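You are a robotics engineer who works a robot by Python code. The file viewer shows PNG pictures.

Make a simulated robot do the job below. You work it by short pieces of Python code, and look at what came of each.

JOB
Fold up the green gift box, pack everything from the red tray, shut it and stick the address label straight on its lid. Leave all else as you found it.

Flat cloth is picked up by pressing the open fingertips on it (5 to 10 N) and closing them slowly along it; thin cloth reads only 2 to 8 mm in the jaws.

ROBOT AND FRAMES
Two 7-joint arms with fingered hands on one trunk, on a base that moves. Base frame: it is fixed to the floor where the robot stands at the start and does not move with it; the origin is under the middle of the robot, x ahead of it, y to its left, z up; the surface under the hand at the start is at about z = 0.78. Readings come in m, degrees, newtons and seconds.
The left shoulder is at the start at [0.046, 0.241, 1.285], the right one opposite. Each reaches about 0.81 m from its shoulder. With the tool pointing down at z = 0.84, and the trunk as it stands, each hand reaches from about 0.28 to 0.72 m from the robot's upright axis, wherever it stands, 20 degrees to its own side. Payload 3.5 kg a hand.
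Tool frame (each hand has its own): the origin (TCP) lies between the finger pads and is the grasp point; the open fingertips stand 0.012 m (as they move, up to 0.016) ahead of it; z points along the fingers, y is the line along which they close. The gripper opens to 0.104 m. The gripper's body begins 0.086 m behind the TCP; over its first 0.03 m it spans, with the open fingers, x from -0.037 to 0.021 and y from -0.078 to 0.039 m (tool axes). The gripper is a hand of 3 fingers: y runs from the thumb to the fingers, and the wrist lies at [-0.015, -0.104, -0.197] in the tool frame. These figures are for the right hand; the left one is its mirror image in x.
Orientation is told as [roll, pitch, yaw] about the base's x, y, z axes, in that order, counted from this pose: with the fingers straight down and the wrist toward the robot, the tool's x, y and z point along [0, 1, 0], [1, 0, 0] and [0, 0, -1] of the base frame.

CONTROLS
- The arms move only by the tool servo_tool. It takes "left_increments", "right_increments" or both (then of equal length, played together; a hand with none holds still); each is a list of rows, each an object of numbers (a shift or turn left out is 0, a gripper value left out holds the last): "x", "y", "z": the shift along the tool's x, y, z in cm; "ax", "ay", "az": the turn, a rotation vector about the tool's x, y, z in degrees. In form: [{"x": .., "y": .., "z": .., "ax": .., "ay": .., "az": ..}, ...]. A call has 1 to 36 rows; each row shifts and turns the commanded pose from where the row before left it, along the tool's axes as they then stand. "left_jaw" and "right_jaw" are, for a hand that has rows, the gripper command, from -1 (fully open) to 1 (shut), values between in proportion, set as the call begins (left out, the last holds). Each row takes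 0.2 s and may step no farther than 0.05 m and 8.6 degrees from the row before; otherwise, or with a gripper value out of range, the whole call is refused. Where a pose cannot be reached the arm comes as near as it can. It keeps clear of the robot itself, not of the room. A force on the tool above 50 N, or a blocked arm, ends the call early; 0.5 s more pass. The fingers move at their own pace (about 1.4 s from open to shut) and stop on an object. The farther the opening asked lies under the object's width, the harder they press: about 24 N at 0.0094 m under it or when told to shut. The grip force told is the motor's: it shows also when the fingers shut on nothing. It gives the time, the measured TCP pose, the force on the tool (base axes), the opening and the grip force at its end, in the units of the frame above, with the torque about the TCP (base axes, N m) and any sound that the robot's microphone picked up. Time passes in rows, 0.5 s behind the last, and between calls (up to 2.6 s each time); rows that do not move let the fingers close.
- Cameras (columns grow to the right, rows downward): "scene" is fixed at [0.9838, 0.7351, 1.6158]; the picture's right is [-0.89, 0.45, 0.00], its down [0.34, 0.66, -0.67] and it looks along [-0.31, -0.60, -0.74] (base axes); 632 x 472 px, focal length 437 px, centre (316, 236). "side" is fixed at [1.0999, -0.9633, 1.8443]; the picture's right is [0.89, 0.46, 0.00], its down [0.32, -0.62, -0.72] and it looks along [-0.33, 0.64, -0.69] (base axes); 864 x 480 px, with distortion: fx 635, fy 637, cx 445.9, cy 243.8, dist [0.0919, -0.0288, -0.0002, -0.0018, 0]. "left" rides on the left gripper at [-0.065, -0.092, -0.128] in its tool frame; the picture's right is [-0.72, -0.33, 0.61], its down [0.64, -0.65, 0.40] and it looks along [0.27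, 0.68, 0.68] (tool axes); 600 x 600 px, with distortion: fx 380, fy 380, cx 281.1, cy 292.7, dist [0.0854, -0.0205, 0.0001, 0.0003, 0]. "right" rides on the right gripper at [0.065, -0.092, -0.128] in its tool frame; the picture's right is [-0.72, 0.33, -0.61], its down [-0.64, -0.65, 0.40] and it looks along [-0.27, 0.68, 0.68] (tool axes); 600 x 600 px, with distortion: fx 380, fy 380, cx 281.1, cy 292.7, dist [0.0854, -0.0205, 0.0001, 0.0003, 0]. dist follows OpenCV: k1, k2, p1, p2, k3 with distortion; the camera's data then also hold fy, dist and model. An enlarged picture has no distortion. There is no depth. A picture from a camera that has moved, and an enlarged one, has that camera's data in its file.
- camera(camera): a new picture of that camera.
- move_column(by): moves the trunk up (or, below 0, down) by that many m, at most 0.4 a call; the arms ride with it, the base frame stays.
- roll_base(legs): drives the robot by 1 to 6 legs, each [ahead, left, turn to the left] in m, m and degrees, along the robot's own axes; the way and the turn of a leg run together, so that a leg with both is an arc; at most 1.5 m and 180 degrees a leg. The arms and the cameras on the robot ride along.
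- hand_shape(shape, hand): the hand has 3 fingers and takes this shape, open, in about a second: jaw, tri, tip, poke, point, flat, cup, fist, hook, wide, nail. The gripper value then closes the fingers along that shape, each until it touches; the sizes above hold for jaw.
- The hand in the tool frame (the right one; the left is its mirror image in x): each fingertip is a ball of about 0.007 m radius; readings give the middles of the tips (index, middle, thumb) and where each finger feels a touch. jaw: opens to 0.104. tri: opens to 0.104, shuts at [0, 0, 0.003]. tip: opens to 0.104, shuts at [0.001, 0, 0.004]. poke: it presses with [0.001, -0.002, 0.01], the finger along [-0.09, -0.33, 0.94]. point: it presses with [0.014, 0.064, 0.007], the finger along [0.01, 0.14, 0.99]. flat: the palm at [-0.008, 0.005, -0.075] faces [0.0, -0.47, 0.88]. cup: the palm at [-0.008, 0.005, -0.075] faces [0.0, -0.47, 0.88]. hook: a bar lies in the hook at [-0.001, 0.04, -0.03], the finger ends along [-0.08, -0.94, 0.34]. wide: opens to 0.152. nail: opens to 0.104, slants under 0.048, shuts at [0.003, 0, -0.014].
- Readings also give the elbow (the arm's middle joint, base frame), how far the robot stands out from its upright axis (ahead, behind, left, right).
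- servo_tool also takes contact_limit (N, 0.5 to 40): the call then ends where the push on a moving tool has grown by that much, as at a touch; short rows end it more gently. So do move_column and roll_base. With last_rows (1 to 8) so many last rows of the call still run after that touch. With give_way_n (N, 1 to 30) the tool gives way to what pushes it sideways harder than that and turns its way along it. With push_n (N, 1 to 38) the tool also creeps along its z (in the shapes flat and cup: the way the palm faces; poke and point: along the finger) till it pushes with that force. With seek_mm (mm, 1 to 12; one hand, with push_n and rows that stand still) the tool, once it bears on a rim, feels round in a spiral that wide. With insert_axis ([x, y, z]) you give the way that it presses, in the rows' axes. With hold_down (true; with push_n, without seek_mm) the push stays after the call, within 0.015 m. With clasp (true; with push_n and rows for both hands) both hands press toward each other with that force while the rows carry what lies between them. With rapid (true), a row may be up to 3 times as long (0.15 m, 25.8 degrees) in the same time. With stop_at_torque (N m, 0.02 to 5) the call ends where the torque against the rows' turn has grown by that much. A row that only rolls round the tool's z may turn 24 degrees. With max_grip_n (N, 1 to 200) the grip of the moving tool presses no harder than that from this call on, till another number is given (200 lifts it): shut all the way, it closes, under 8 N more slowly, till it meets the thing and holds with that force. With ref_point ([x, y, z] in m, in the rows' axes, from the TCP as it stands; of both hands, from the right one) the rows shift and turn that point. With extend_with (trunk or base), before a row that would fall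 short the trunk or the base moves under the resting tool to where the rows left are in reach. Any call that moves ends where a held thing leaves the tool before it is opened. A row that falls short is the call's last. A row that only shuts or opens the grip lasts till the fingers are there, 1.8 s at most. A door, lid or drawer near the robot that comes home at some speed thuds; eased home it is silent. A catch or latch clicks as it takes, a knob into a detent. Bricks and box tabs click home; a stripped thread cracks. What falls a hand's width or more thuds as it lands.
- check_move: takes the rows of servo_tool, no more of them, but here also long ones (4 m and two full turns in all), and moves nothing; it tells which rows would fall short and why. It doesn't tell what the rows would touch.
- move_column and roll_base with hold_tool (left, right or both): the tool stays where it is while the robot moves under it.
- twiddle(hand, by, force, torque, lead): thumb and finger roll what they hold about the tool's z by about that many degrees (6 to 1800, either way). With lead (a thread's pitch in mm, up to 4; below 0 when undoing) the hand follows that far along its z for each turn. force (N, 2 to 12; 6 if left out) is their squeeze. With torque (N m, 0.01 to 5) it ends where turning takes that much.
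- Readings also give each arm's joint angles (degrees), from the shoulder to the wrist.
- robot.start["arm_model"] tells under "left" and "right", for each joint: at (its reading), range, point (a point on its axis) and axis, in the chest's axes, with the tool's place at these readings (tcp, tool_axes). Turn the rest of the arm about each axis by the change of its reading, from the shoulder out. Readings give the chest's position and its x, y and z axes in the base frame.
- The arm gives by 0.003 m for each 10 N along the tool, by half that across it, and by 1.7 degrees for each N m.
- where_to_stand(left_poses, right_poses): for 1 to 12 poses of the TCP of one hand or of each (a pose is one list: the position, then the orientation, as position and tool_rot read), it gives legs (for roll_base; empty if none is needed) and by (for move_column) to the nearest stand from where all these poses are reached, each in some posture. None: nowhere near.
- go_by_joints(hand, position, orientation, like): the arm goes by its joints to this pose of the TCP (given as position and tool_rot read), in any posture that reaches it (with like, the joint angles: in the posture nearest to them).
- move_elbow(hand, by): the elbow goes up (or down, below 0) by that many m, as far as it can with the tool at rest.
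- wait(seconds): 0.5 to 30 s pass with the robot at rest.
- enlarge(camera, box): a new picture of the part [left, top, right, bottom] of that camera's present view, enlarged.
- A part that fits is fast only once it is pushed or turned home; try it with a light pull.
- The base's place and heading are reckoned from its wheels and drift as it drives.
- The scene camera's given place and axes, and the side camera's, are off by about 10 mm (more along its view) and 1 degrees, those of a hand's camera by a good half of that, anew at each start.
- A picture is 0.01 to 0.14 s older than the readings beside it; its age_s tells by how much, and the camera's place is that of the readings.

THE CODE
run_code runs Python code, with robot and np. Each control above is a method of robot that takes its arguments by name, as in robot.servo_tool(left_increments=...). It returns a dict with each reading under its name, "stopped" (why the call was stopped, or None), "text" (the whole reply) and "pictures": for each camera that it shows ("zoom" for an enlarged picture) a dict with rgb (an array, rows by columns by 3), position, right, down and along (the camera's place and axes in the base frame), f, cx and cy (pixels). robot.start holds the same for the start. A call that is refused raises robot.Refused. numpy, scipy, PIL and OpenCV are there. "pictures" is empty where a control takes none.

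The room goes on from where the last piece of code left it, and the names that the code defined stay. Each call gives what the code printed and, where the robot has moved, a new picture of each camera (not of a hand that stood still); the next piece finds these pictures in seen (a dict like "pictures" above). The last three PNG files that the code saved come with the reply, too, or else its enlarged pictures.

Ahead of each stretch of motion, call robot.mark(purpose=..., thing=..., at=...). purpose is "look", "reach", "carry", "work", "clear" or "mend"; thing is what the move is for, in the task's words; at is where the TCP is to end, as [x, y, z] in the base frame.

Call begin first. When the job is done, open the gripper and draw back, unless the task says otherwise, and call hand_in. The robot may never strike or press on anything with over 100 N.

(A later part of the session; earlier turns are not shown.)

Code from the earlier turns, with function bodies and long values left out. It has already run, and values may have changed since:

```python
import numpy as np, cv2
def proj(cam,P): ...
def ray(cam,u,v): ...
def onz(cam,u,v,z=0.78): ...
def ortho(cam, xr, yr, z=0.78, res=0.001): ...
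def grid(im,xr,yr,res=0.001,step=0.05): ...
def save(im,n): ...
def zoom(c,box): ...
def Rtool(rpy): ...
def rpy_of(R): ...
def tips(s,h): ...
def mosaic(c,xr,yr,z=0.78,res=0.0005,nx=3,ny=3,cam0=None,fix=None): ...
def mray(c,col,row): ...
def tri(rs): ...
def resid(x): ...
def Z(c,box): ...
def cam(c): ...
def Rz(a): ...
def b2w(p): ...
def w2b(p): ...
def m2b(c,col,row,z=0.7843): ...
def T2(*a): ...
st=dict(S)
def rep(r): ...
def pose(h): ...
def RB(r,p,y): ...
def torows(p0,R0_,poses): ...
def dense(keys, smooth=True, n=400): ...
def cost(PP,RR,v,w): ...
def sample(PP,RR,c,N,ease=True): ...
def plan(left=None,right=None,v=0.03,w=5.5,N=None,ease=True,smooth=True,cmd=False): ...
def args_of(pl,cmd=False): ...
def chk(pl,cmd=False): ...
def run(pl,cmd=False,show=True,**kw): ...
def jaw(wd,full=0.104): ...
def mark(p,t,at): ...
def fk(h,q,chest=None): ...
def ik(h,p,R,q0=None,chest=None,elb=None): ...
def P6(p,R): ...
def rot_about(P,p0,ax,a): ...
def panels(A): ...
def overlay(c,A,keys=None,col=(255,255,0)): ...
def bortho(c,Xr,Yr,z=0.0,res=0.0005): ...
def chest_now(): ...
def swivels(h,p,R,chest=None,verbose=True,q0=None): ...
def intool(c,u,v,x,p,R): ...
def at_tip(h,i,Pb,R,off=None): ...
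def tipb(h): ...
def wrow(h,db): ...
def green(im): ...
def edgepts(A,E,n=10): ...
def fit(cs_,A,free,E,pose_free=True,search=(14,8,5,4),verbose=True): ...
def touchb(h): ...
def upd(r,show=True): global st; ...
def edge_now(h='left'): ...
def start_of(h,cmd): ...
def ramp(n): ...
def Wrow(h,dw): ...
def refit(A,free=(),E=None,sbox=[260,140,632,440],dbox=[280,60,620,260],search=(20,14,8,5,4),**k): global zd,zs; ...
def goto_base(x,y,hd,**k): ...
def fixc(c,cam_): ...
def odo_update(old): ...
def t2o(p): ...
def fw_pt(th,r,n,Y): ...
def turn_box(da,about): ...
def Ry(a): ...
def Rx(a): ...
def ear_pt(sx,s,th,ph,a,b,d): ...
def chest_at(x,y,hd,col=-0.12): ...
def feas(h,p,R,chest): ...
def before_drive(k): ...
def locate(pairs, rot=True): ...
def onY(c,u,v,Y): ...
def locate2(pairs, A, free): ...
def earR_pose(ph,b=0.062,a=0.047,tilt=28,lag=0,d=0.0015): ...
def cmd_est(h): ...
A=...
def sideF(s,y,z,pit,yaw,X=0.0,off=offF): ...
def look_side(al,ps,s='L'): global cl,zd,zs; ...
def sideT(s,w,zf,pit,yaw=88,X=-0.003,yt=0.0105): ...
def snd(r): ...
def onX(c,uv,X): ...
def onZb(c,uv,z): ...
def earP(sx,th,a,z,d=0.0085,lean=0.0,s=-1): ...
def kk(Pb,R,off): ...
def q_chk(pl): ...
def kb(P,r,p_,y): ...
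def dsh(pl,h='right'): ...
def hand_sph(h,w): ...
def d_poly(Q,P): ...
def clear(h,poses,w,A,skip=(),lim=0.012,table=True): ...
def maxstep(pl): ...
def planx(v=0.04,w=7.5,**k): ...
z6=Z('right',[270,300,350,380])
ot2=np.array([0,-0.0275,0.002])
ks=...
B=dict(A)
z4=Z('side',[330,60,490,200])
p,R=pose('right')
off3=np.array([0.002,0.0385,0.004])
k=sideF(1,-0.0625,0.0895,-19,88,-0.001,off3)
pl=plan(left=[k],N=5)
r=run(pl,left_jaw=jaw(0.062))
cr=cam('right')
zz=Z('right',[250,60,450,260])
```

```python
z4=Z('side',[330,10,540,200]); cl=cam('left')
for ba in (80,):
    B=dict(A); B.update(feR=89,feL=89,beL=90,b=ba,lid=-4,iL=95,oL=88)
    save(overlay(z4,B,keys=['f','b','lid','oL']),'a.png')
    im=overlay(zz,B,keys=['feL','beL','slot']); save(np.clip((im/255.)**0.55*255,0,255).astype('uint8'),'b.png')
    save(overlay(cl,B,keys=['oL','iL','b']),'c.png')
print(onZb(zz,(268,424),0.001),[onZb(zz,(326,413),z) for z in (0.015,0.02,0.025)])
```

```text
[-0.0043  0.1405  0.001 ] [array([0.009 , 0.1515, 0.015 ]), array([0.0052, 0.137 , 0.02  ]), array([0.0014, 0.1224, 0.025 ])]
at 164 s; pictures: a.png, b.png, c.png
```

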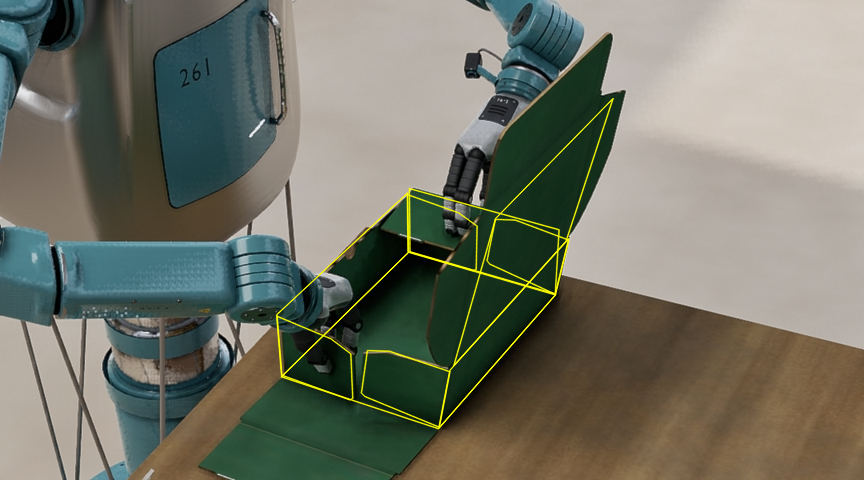

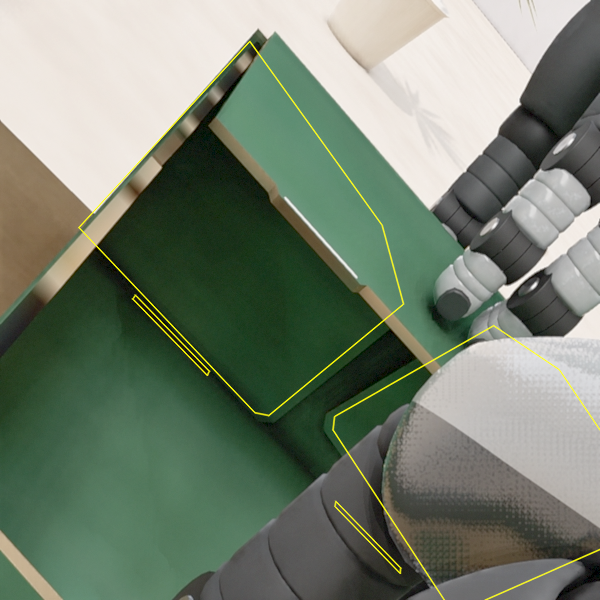

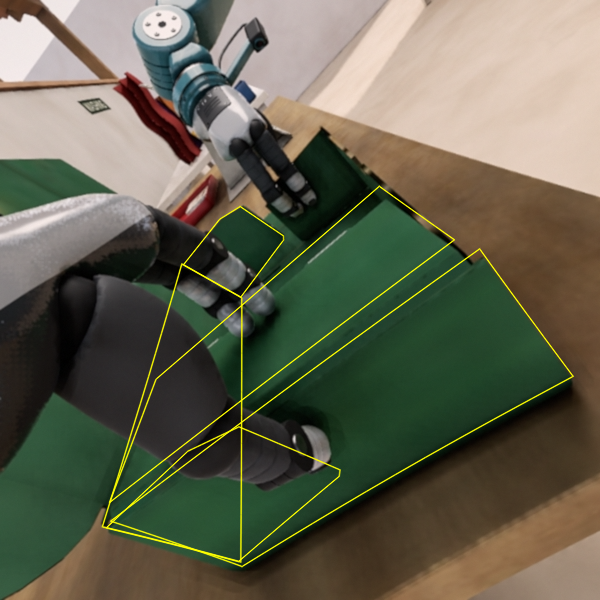

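```python
A.update(b=80,feL=89,beL=90,lid=-4)
ks=[sideT(1,0.054,0.074,-13),sideT(1,0.046,0.058,-8)]
mark('work','left side wall of the gift box',sideT(1,0.012,0.04,0)[0])
r=run(plan(left=ks,N=5),left_jaw=jaw(0.047),contact_limit=14)
print(snd(r),tipb('left'),touchb('left'),st['left_fingertips'])
zz=Z('right',[250,60,450,260]); save(np.clip((zz['rgb']/255.)**0.55*255,0,255).astype('uint8'),'a.png')
```

```text
t 165.2 stopped: None
  left [0.3769, 0.5034, 0.8434] box [-0.      0.1236  0.0591] [0.3, -8.5, -89.6] F [0.4, -0.3, 4.7] w 0.0388 g 1.6 q [45.0, 45.4, -49.7, 114.2, 81.6, -61.7, -36.4]
  right [0.3329, 0.2413, 0.8241] box [-0.0376 -0.1395  0.0398] [0.1, -8.0, 89.0] F [-2.6, -1.3, 10.4] w 0.0 g 24.4 q [67.1, 59.9, -81.0, 110.3, 107.8, -49.0, -61.5]
   left_touch [[-0.0048, 0.0206, 0.008], [0.0147, 0.0242, 0.0101], [0.0006, -0.0198, 0.0041]]
   right_touch [[0.0038, 0.0003, 0.0021], [-0.0139, -0.0002, 0.003], [-0.0023, -0.003, 0.0035]]
   left joints allow a turn about the tool's z of [170.0, -110.0]
[] [[-0.0055  0.0985  0.0592]
 [ 0.012   0.0968  0.0599]
 [-0.001   0.1503  0.0525]] [array([-0.0041,  0.1019,  0.0542]), array([0.0155, 0.0986, 0.0528]), array([-0.    ,  0.1426,  0.0521])] [[-0.0063, 0.0246, 0.0035], [0.0112, 0.027, 0.0033], [-0.0001, -0.0274, 0.0026]]
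at 165 s; pictures: scene, left, side, a.png
```

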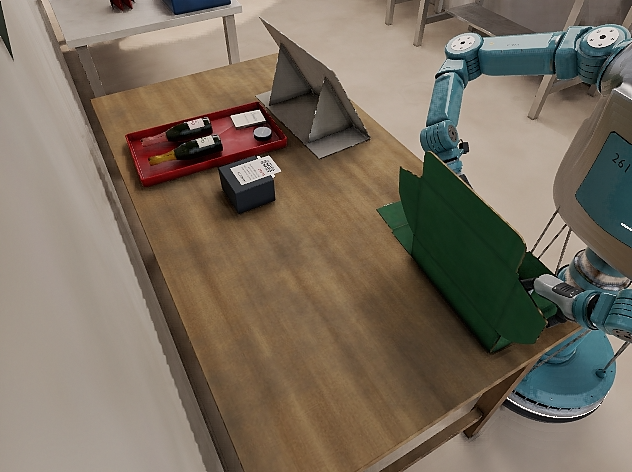

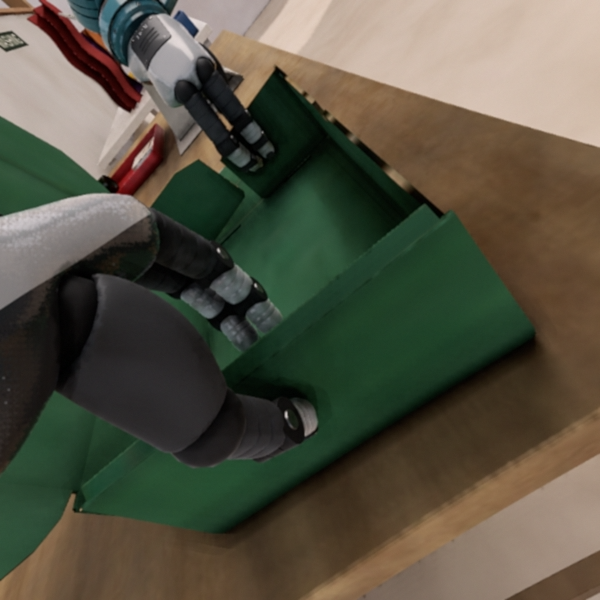

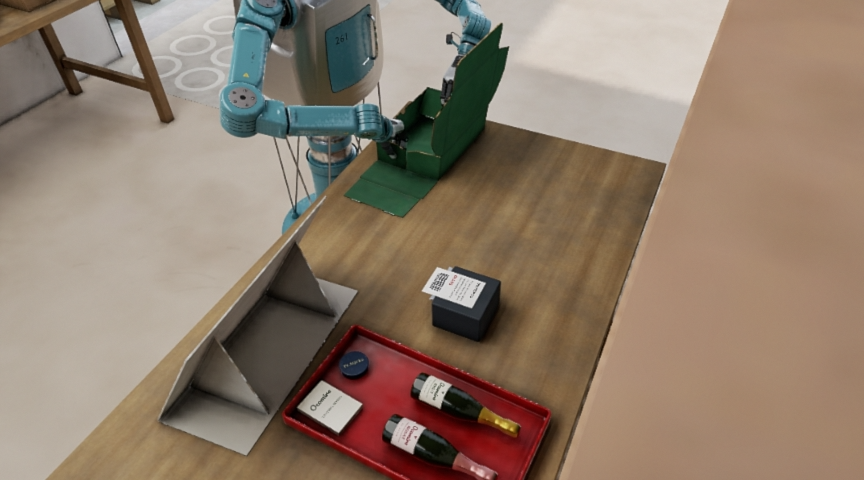

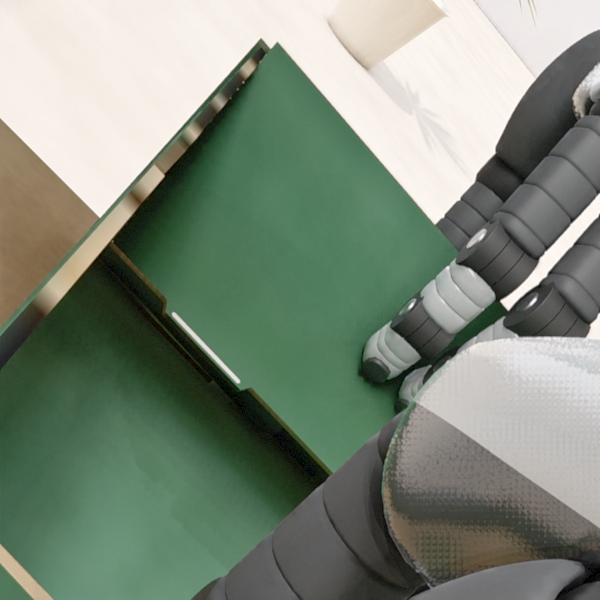

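```python
k=sideT(1,0.024,0.043,-3,yt=0.011)
r=run(plan(left=[k],N=3,ease=False),left_jaw=jaw(0.03),contact_limit=14)
print(snd(r),tipb('left'),touchb('left'),st['left_fingertips'])
zz=Z('right',[250,60,450,260]); save(np.clip((zz['rgb']/255.)**0.55*255,0,255).astype('uint8'),'a.png')
```

```text
t 166.6 stopped: stopped in row 3 (left hand): the held thing left the tool; the commanded pose is now the measured one
  left [0.3761, 0.5104, 0.8361] box [-0.001   0.1306  0.0518] [0.2, -4.6, -89.7] F [0.5, -2.6, 2.4] w 0.0379 g 4.6 q [46.4, 45.0, -51.2, 114.2, 78.8, -64.4, -34.1]
  right [0.3337, 0.2411, 0.8234] box [-0.0368 -0.1397  0.0391] [0.1, -8.0, 89.0] F [-0.5, 0.3, 1.2] w 0.0 g 23.5 q [67.2, 59.9, -80.9, 110.5, 107.6, -49.0, -61.2]
   left_touch [[-0.0051, 0.0205, 0.0065], [0.0117, 0.0209, 0.0064], [-0.0004, -0.0167, 0.003]]
   right_touch [[0.0033, -0.0015, 0.0024], [-0.0117, -0.0007, 0.0041], [-0.002, -0.003, 0.0023]]
   left joints allow a turn about the tool's z of [170.0, -110.0]
   stopped in row 3 (left hand) the held thing left the tool; the commanded pose is now the measured one
[] [[-0.0043  0.1053  0.0509]
 [ 0.0097  0.1043  0.0521]
 [-0.0018  0.154   0.048 ]] [array([-0.0054,  0.1095,  0.0469]), array([0.0114, 0.1096, 0.0471]), array([-0.0019,  0.1469,  0.0475])] [[-0.0041, 0.025, 0.0029], [0.0099, 0.0265, 0.0019], [-0.0001, -0.0237, 0.0019]]
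at 167 s; pictures: scene, left, side, a.png
```

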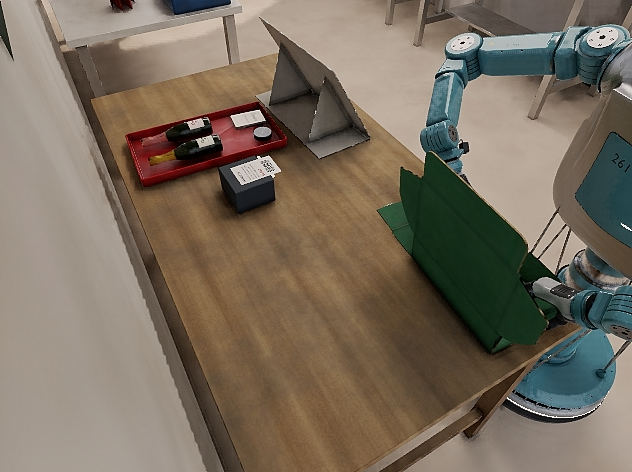

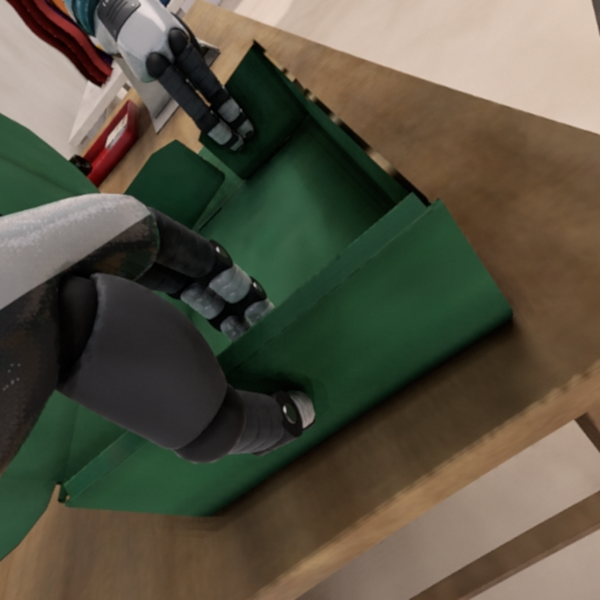

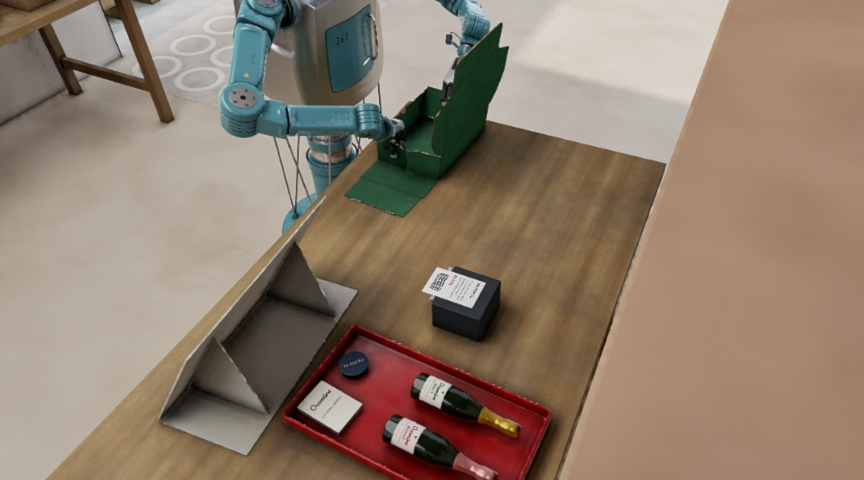

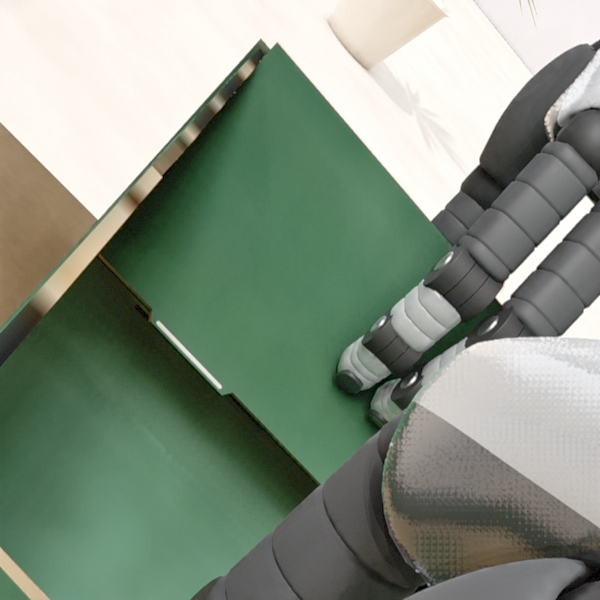

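```python
pl=plan(left=[kb([-0.001,0.1405,0.043],0,-1,-88.2)],N=3,ease=False)
a=args_of(pl); a['left_increments']+= [{},{}]
a['right_increments']=[wrow('right',[0,0,-0.0025]),wrow('right',[0,0,-0.002]),{},{},{}]
r=robot.servo_tool(left_jaw=1,**a); upd(r)
print(snd(r),tipb('left'),touchb('left'),st['left_fingertips'])
zz=Z('right',[250,60,450,260]); save(np.clip((zz['rgb']/255.)**0.55*255,0,255).astype('uint8'),'a.png')
```

```text
t 168.6 stopped: None
  left [0.3748, 0.516, 0.8306] box [-0.0024  0.1361  0.0463] [0.4, -1.3, -89.8] F [0.6, -2.9, 6.0] w 0.025 g 21.1 q [47.5, 44.7, -52.5, 114.0, 76.8, -66.7, -32.6]
  right [0.3334, 0.2406, 0.823] box [-0.0371 -0.1402  0.0387] [-0.3, -8.1, 89.0] F [-0.8, -0.1, 10.8] w 0.0 g 24.4 q [66.9, 59.9, -80.8, 110.2, 107.7, -48.9, -61.7]
   left_mean force [0.29, -3.07, 6.54]
   left_touch [[-0.0051, 0.0132, 0.0047], [0.0109, 0.0143, 0.0052], [-0.0003, -0.0095, 0.0011]]
   right_mean force [-1.04, -0.42, 10.17]
   right_touch [[0.0024, 0.0006, 0.0016], [-0.0117, -0.0002, 0.0041], [-0.0017, -0.0027, 0.003]]
   left joints allow a turn about the tool's z of [170.0, -120.0]
   right joints allow a turn about the tool's z of [180.0, -160.0]
[] [[-0.0084  0.1182  0.0427]
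 [ 0.0096  0.1173  0.0428]
 [-0.0028  0.1501  0.0451]] [array([-0.0071,  0.1227,  0.0419]), array([0.0089, 0.122 , 0.0415]), array([-0.003 ,  0.1456,  0.045 ])] [[-0.0065, 0.0177, 0.004], [0.0115, 0.0191, 0.004], [0.0, -0.014, 0.0009]]
at 169 s; pictures: scene, left, side, a.png
```

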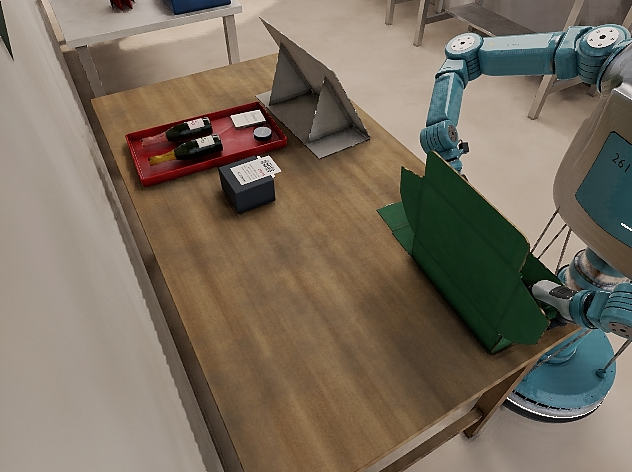

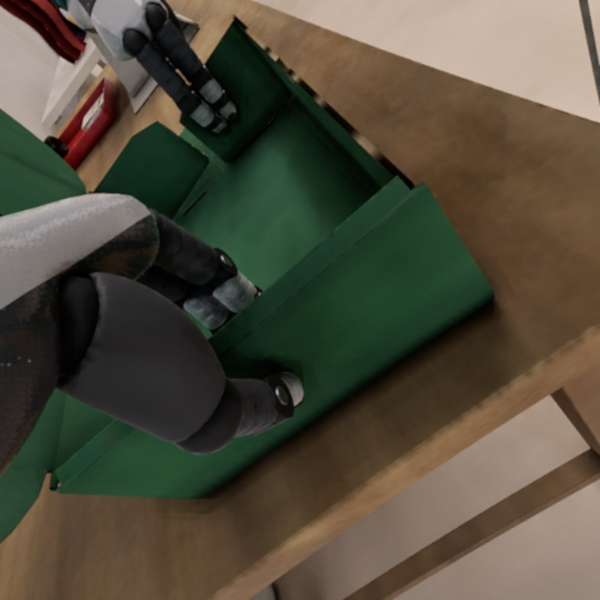

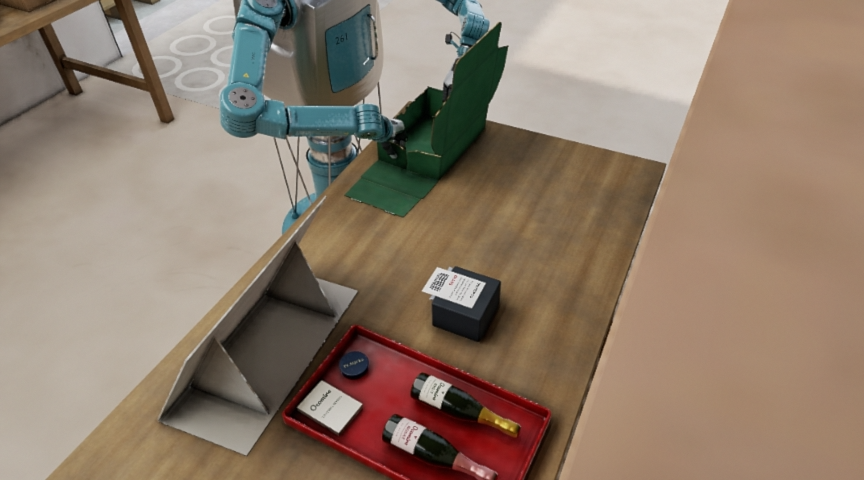

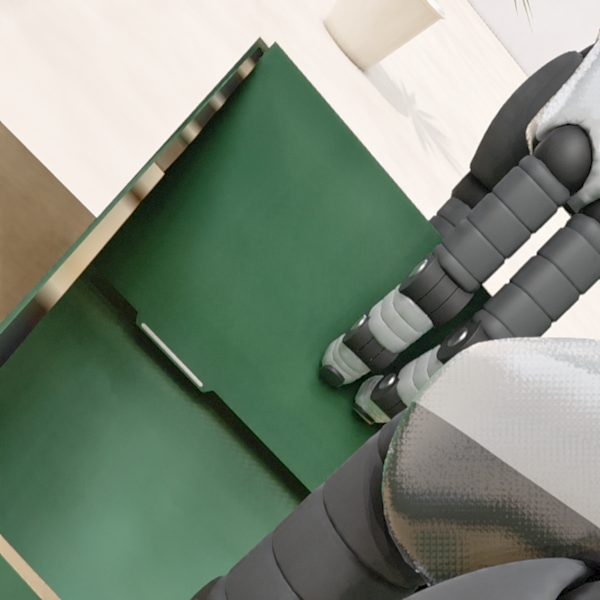

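```python
R=RB(0,-7.5,-88.3); k=(b2w([-0.0028,0.1515,0.0455])-R@np.array([0,-0.0125,0.001]),R); print(w2b(k[0]))
pl=plan(left=[k],N=3,ease=False); a=args_of(pl); a['left_increments']+=[{},{}]
r=robot.servo_tool(**a); upd(r)
print(snd(r),tipb('left'),touchb('left'),st['left_fingertips'])
zz=Z('right',[250,60,450,260]); save(np.clip((zz['rgb']/255.)**0.55*255,0,255).astype('uint8'),'a.png')
```

```text
[-0.00243622  0.13924286  0.04812302]
t 169.9 stopped: None
  left [0.375, 0.521, 0.8308] box [-0.0024  0.1411  0.0465] [-0.6, -6.8, -89.5] F [-1.3, -1.6, -0.5] w 0.0171 g 24.0 q [44.0, 47.3, -49.6, 112.9, 83.0, -62.1, -39.0]
  right [0.3338, 0.2406, 0.8228] box [-0.0367 -0.1402  0.0385] [-0.3, -8.1, 89.0] F [-0.1, -0.4, 9.4] w 0.0 g 24.1 q [66.9, 59.9, -80.8, 110.2, 107.7, -48.9, -61.7]
   left_mean force [-0.71, -1.38, 0.07]
   left_touch [[-0.0065, 0.0083, 0.0022], [0.0117, 0.0099, 0.0036], [-0.0004, -0.0044, 0.0009]]
   right_mean force [-0.85, -0.7, 9.42]
   right_touch [[0.0026, 0.001, 0.0022], [-0.0108, 0.0, 0.004], [-0.0016, -0.0036, 0.0033]]
   left joints allow a turn about the tool's z of [170.0, -110.0]
[] [[-0.0097  0.1271  0.0461]
 [ 0.0088  0.1266  0.0448]
 [-0.0041  0.1518  0.0457]] [array([-0.0086,  0.1324,  0.0454]), array([0.0096, 0.1312, 0.044 ]), array([-0.0029,  0.1454,  0.0451])] [[-0.0078, 0.0136, 0.0021], [0.0107, 0.0146, 0.0033], [-0.0014, -0.0107, -0.0005]]
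at 170 s; pictures: scene, left, side, a.png
```

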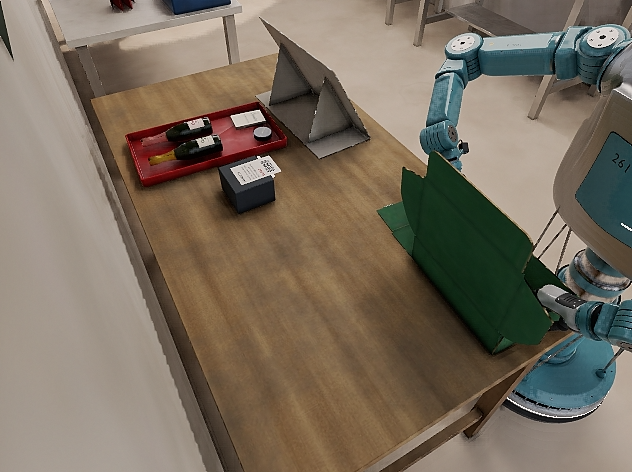

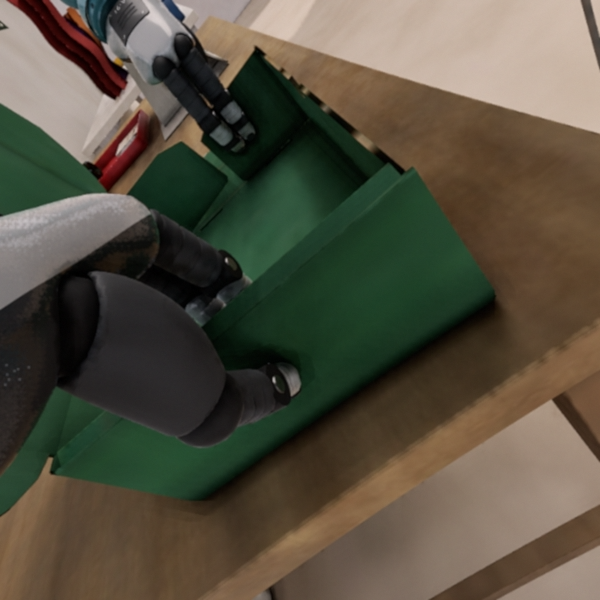

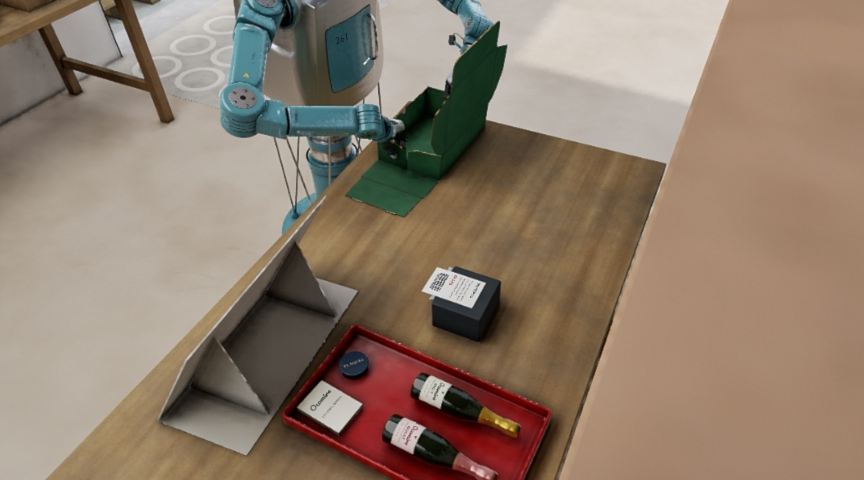

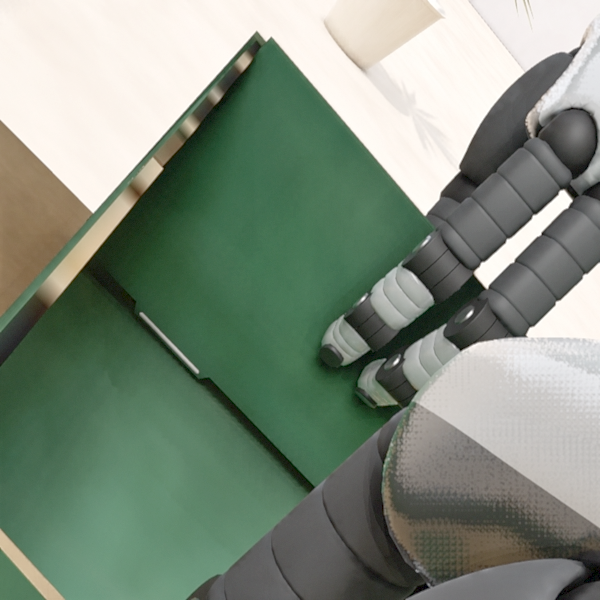

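```python
z6=Z('right',[275,135,355,215]); im=np.clip((z6['rgb']/255.)**0.45*255,0,255).astype('uint8'); save(im,'a.png')
z7=Z('side',[395,75,455,135]); save(np.clip((z7['rgb']/255.)**0.55*255,0,255).astype('uint8'),'b.png')
z8=Z('left',[340,130,440,230]); save(np.clip((z8['rgb']/255.)**0.55*255,0,255).astype('uint8'),'c.png')
print(w2b(z6['position']))
```

```text
[-0.0945716  -0.24680919  0.15141648]
at 170 s; pictures: a.png, b.png, c.png
```

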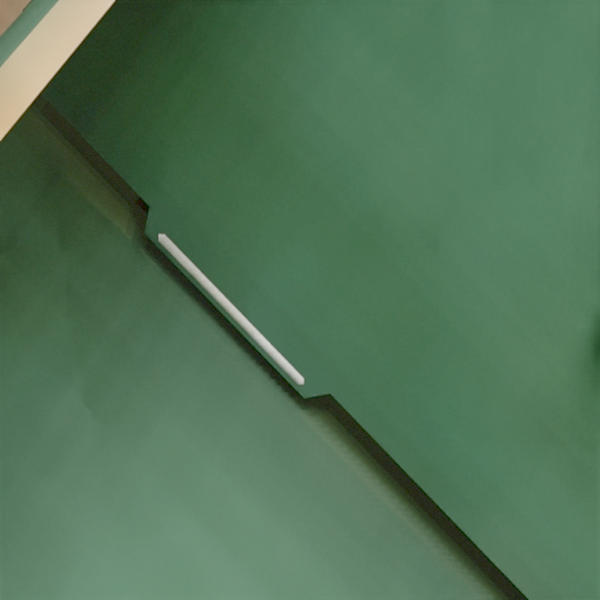

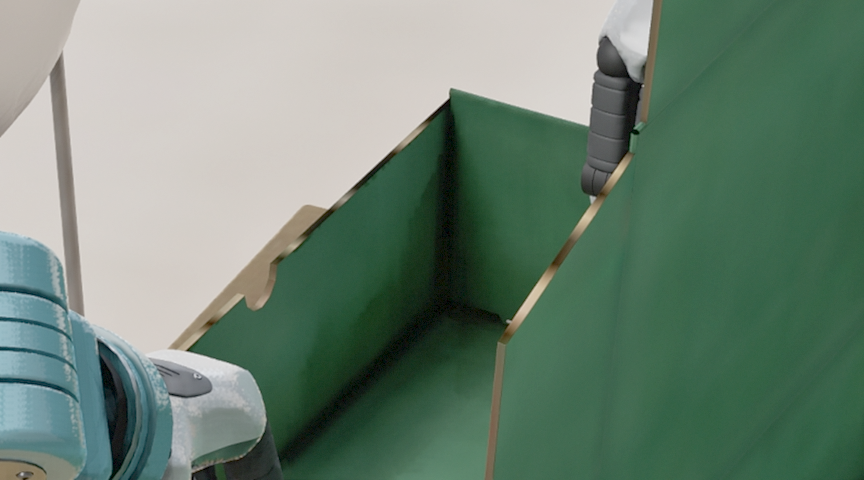

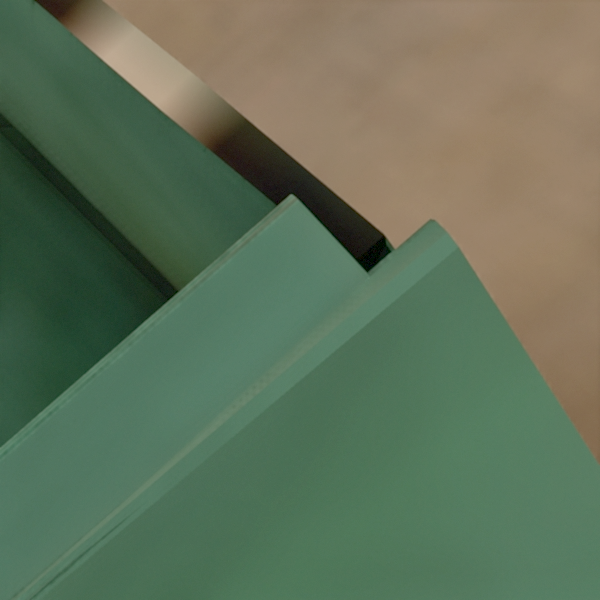

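```python
R=RB(0,1.5,-88.3); k=(b2w([-0.004,0.1518,0.0415])-R@np.array([0,-0.0107,0.0]),R); print(w2b(k[0]))
pl=plan(left=[k],N=4,ease=False); a=args_of(pl); a['left_increments']+=[{},{}]
r=robot.servo_tool(**a); upd(r)
print(snd(r),tipb('left'),touchb('left'),st['left_fingertips']); print(r['text'][:300])
z6=Z('right',[275,135,355,215]); im=np.clip((z6['rgb']/255.)**0.45*255,0,255).astype('uint8'); save(im,'a.png')
```

```text
[-0.00368268  0.14110837  0.04121991]
t 171.4 stopped: None
  left [0.3759, 0.5206, 0.8303] box [-0.0014  0.1407  0.046 ] [0.2, 0.8, -89.5] F [1.5, 0.4, 6.8] w 0.0167 g 23.9 q [48.3, 44.5, -53.2, 114.4, 75.4, -68.5, -31.0]
  right [0.3352, 0.2426, 0.8222] box [-0.0353 -0.1382  0.0379] [-0.4, -8.1, 88.9] F [1.7, -0.3, 9.0] w 0.0 g 24.0 q [66.9, 59.8, -80.8, 110.1, 107.7, -48.8, -61.8]
   left_mean force [1.51, 0.28, 7.13]
   left_touch [[-0.0065, 0.0081, 0.004], [0.0102, 0.0094, 0.0038], [-0.0015, -0.0054, 0.0012]]
   right_mean force [1.09, -0.37, 9.06]
   right_touch [[0.0085, 0.0003, 0.0033], [-0.0109, 0.0, 0.004], [-0.0016, -0.0019, 0.0024]]
   left joints allow a turn about the tool's z of [170.0, -120.0]
[] [[-0.0077  0.1288  0.0432]
 [ 0.0107  0.1283  0.0444]
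 [-0.0024  0.1505  0.0453]] [array([-0.0077,  0.1325,  0.0419]), array([0.0091, 0.1317, 0.0421]), array([-0.0031,  0.1461,  0.0449])] [[-0.0067, 0.0118, 0.0026], [0.0117, 0.0129, 0.0015], [-0.0006, -0.0098, 0.0008]]
t: 171.4
left_position: [0.3759, 0.5206, 0.8303]
left_tool_rot: [0.2, 0.8, -89.5]
left_contact_force: [1.5, 0.4, 6.8]
left_mean force: [1.51, 0.28, 7.13]
left_wrist_torque: [-0.04, 0.02, -0.01]
left_grip_width: 0.0167
left_gripper_force: 23.9
left_shape: jaw
left_fingertips: [[-0.0067, 0.0118, 0.002
at 171 s; pictures: scene, left, side, a.png
```

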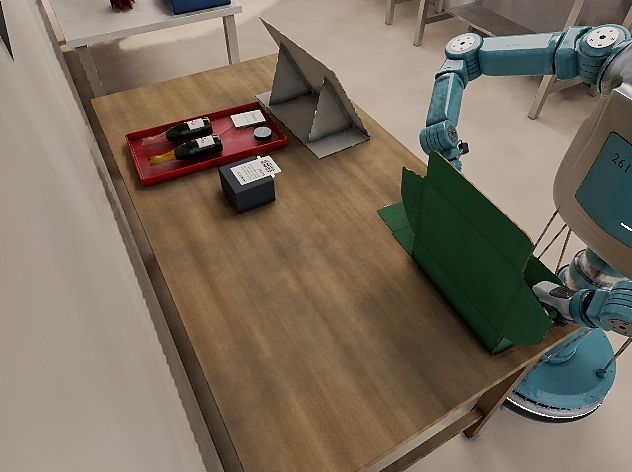

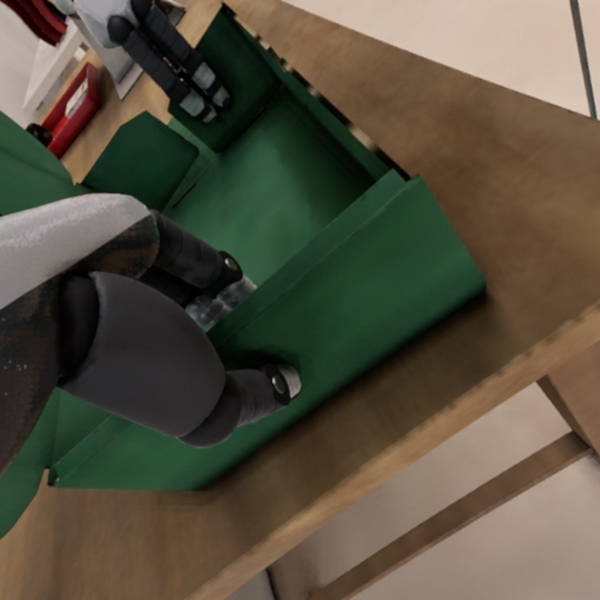

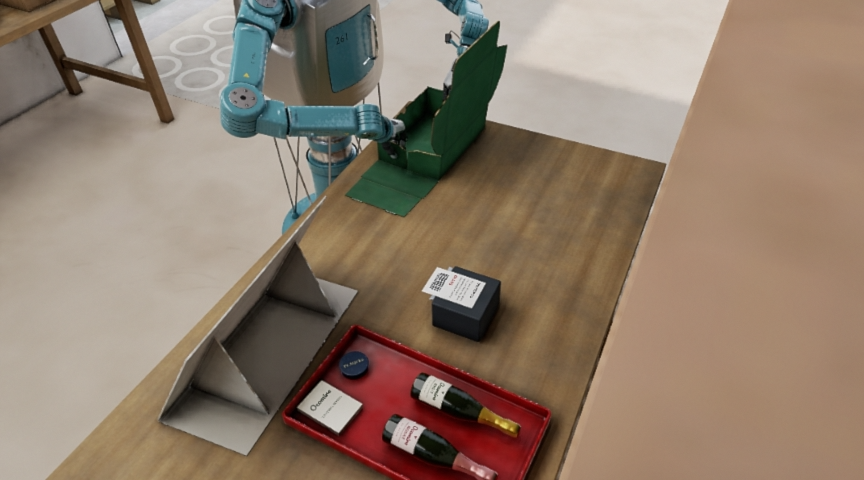

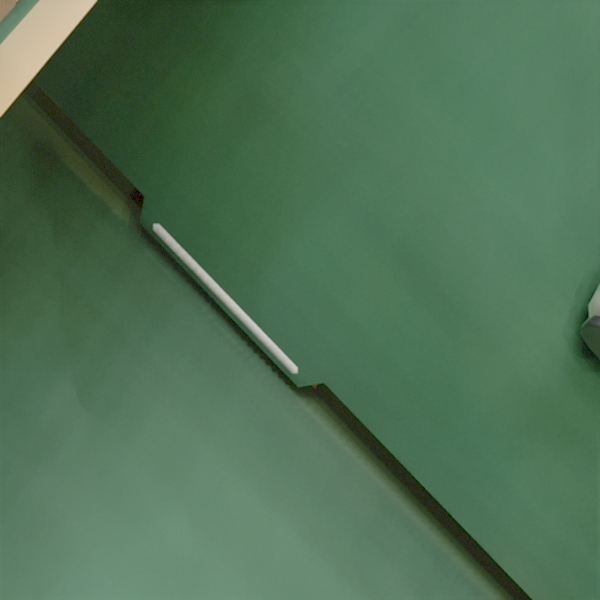

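```python
cr2=cam('right')
def crop(c,b,s=6,g=0.45):
    im=c['rgb'][b[1]:b[3],b[0]:b[2]]; im=cv2.resize(im,None,fx=s,fy=s,interpolation=cv2.INTER_CUBIC); return np.clip((im/255.)**g*255,0,255).astype('uint8')
bx=[265,55,385,225]
save(np.hstack([crop(cr,bx,5),crop(cr2,bx,5)]),'a.png')
for nm,uv in [('tab bottom L',(141,222)),('tab bottom R',(298,387)),('shoulder L',(143,195)),('shoulder R',(325,384)),('tan',(316,385))]:
    print(nm,[onZb(z6,uv,z) for z in (0.0,0.003)])
B=dict(A); B.update(iL=180,oL=90)
im=overlay(z6,B,keys=['slot','iL','floor']); save(np.clip((im/255.)**0.45*255,0,255).astype('uint8'),'b.png')
```

```text
tab bottom L [array([-0.0647,  0.1273,  0.    ]), array([-0.0653,  0.1199,  0.003 ])]
tab bottom R [array([-0.0343,  0.1268,  0.    ]), array([-0.0356,  0.1194,  0.003 ])]
shoulder L [array([-0.0665,  0.1344,  0.    ]), array([-0.067 ,  0.1268,  0.003 ])]
shoulder R [array([-0.0309,  0.1345,  0.    ]), array([-0.0321,  0.1269,  0.003 ])]
tan [array([-0.032 ,  0.1319,  0.    ]), array([-0.0333,  0.1244,  0.003 ])]
at 171 s; pictures: a.png, b.png
```

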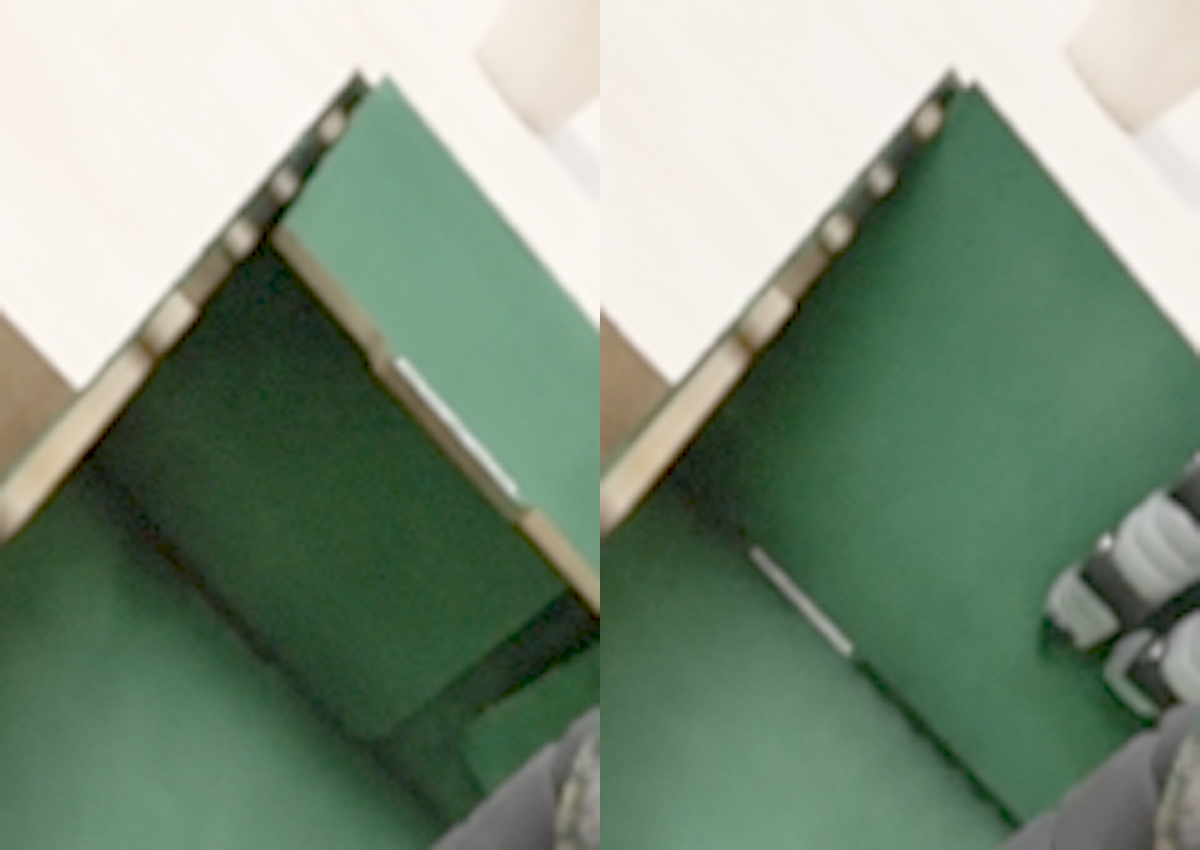

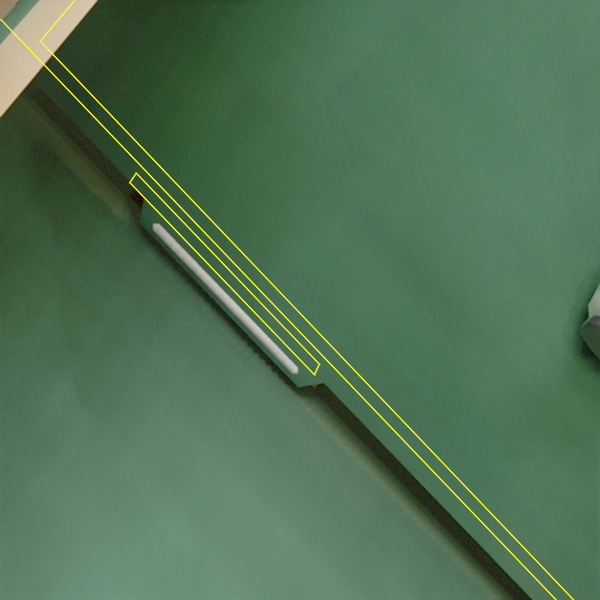

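```python
k=kb([-0.0014,0.1395,0.0185],0,-1,-88.3)
mark('work','left inner wall, tabs into their slots',k[0])
pl=plan(left=[k],N=4); a=args_of(pl); a['left_increments']=[{}]+a['left_increments']
r=robot.servo_tool(left_jaw=jaw(0.028),**a); upd(r)
print(snd(r),tipb('left'),touchb('left'),st['left_fingertips'])
z6=Z('right',[275,135,355,215]); im=np.clip((z6['rgb']/255.)**0.45*255,0,255).astype('uint8'); save(im,'a.png')
```

```text
t 173.9 stopped: None
  left [0.3735, 0.5202, 0.8005] box [-0.0038  0.1403  0.0162] [-0.3, -0.5, -90.0] F [0.1, -1.6, 1.3] w 0.0276 g 0.0 q [45.1, 44.1, -54.0, 111.1, 75.2, -64.7, -35.6]
  right [0.3353, 0.2402, 0.8231] box [-0.0351 -0.1406  0.0388] [-0.4, -8.1, 89.1] F [0.0, -1.2, 9.1] w 0.0 g 23.9 q [66.9, 59.8, -80.8, 110.1, 107.7, -48.9, -61.9]
   left_touch [[-0.0068, 0.0116, 0.0039], [0.0113, 0.0127, 0.0035], None]
   right_touch [[0.0053, 0.0004, 0.0031], [-0.011, -0.0006, 0.0032], [-0.0008, -0.0015, 0.0026]]
   left joints allow a turn about the tool's z of [170.0, -130.0]
[] [[-0.0107  0.1215  0.0128]
 [ 0.0078  0.122   0.0135]
 [-0.0036  0.1567  0.0153]] [array([-0.0104,  0.1285,  0.0124]), array([0.0078, 0.1278, 0.0128]), None] [[-0.0073, 0.0186, 0.0036], [0.0112, 0.0185, 0.0028], [0.0006, -0.0164, 0.0008]]
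at 174 s; pictures: scene, left, side, a.png
```

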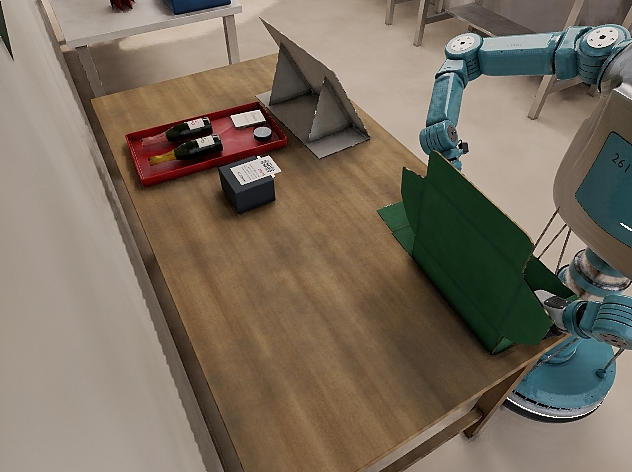

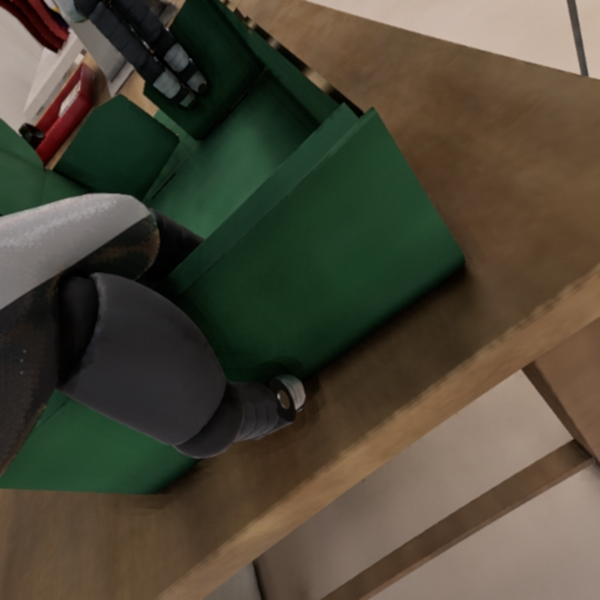

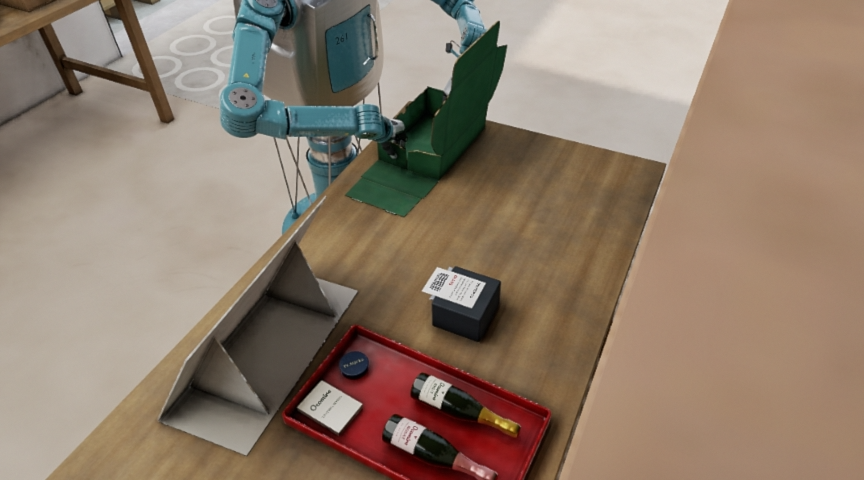

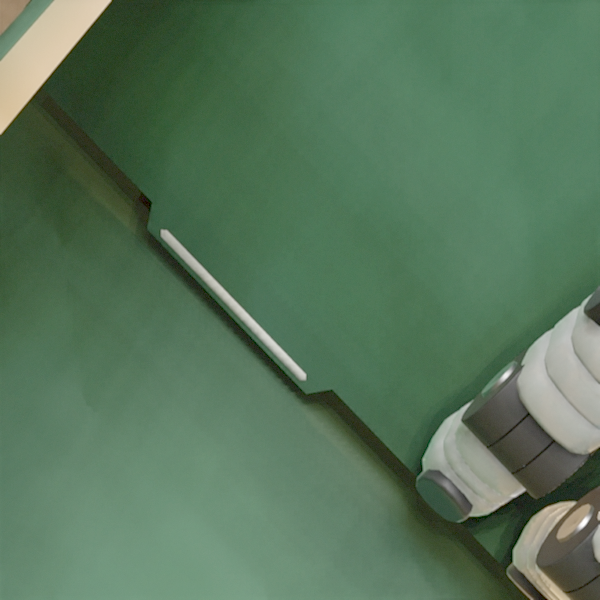

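```python
r=robot.servo_tool(left_increments=[{},{},{}],left_jaw=1); upd(r)
print(snd(r),tipb('left'),touchb('left'),st['left_fingertips'])
z6=Z('right',[275,135,355,215]); im=np.clip((z6['rgb']/255.)**0.45*255,0,255).astype('uint8'); save(im,'a.png')
```

```text
t 175.7 stopped: None
  left [0.3754, 0.5245, 0.7982] box [-0.002   0.1446  0.0139] [-0.3, -0.2, -89.9] F [0.6, 5.8, 0.8] w 0.0154 g 24.4 q [45.0, 44.4, -53.9, 111.0, 75.2, -64.7, -35.8]
  right [0.3353, 0.2406, 0.8231] box [-0.0352 -0.1402  0.0388] [-0.3, -8.0, 89.1] F [0.5, -2.3, 8.4] w 0.0 g 23.3 q [66.9, 59.9, -80.8, 110.1, 107.8, -49.0, -61.9]
   left_mean force [0.18, 0.66, 0.83]
   left_touch [[-0.0051, 0.0089, 0.0017], [0.0105, 0.0093, 0.0023], [0.0002, -0.0017, 0.0004]]
   right_mean force [-0.14, -1.57, 8.92]
   right_touch [[0.0047, 0.0008, 0.0023], [-0.0106, 0.0009, 0.0021], [-0.0007, -0.0023, 0.0031]]
   left joints allow a turn about the tool's z of [170.0, -130.0]
[] [[-0.0067  0.1313  0.0126]
 [ 0.0095  0.1314  0.0117]
 [-0.0022  0.149   0.0128]] [array([-0.0069,  0.1356,  0.0123]), array([0.0087, 0.1356, 0.0116]), array([-0.0019,  0.1463,  0.0135])] [[-0.005, 0.0132, 0.0014], [0.0112, 0.0135, 0.0022], [0.0, -0.0044, 0.0011]]
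at 176 s; pictures: scene, left, side, a.png
```

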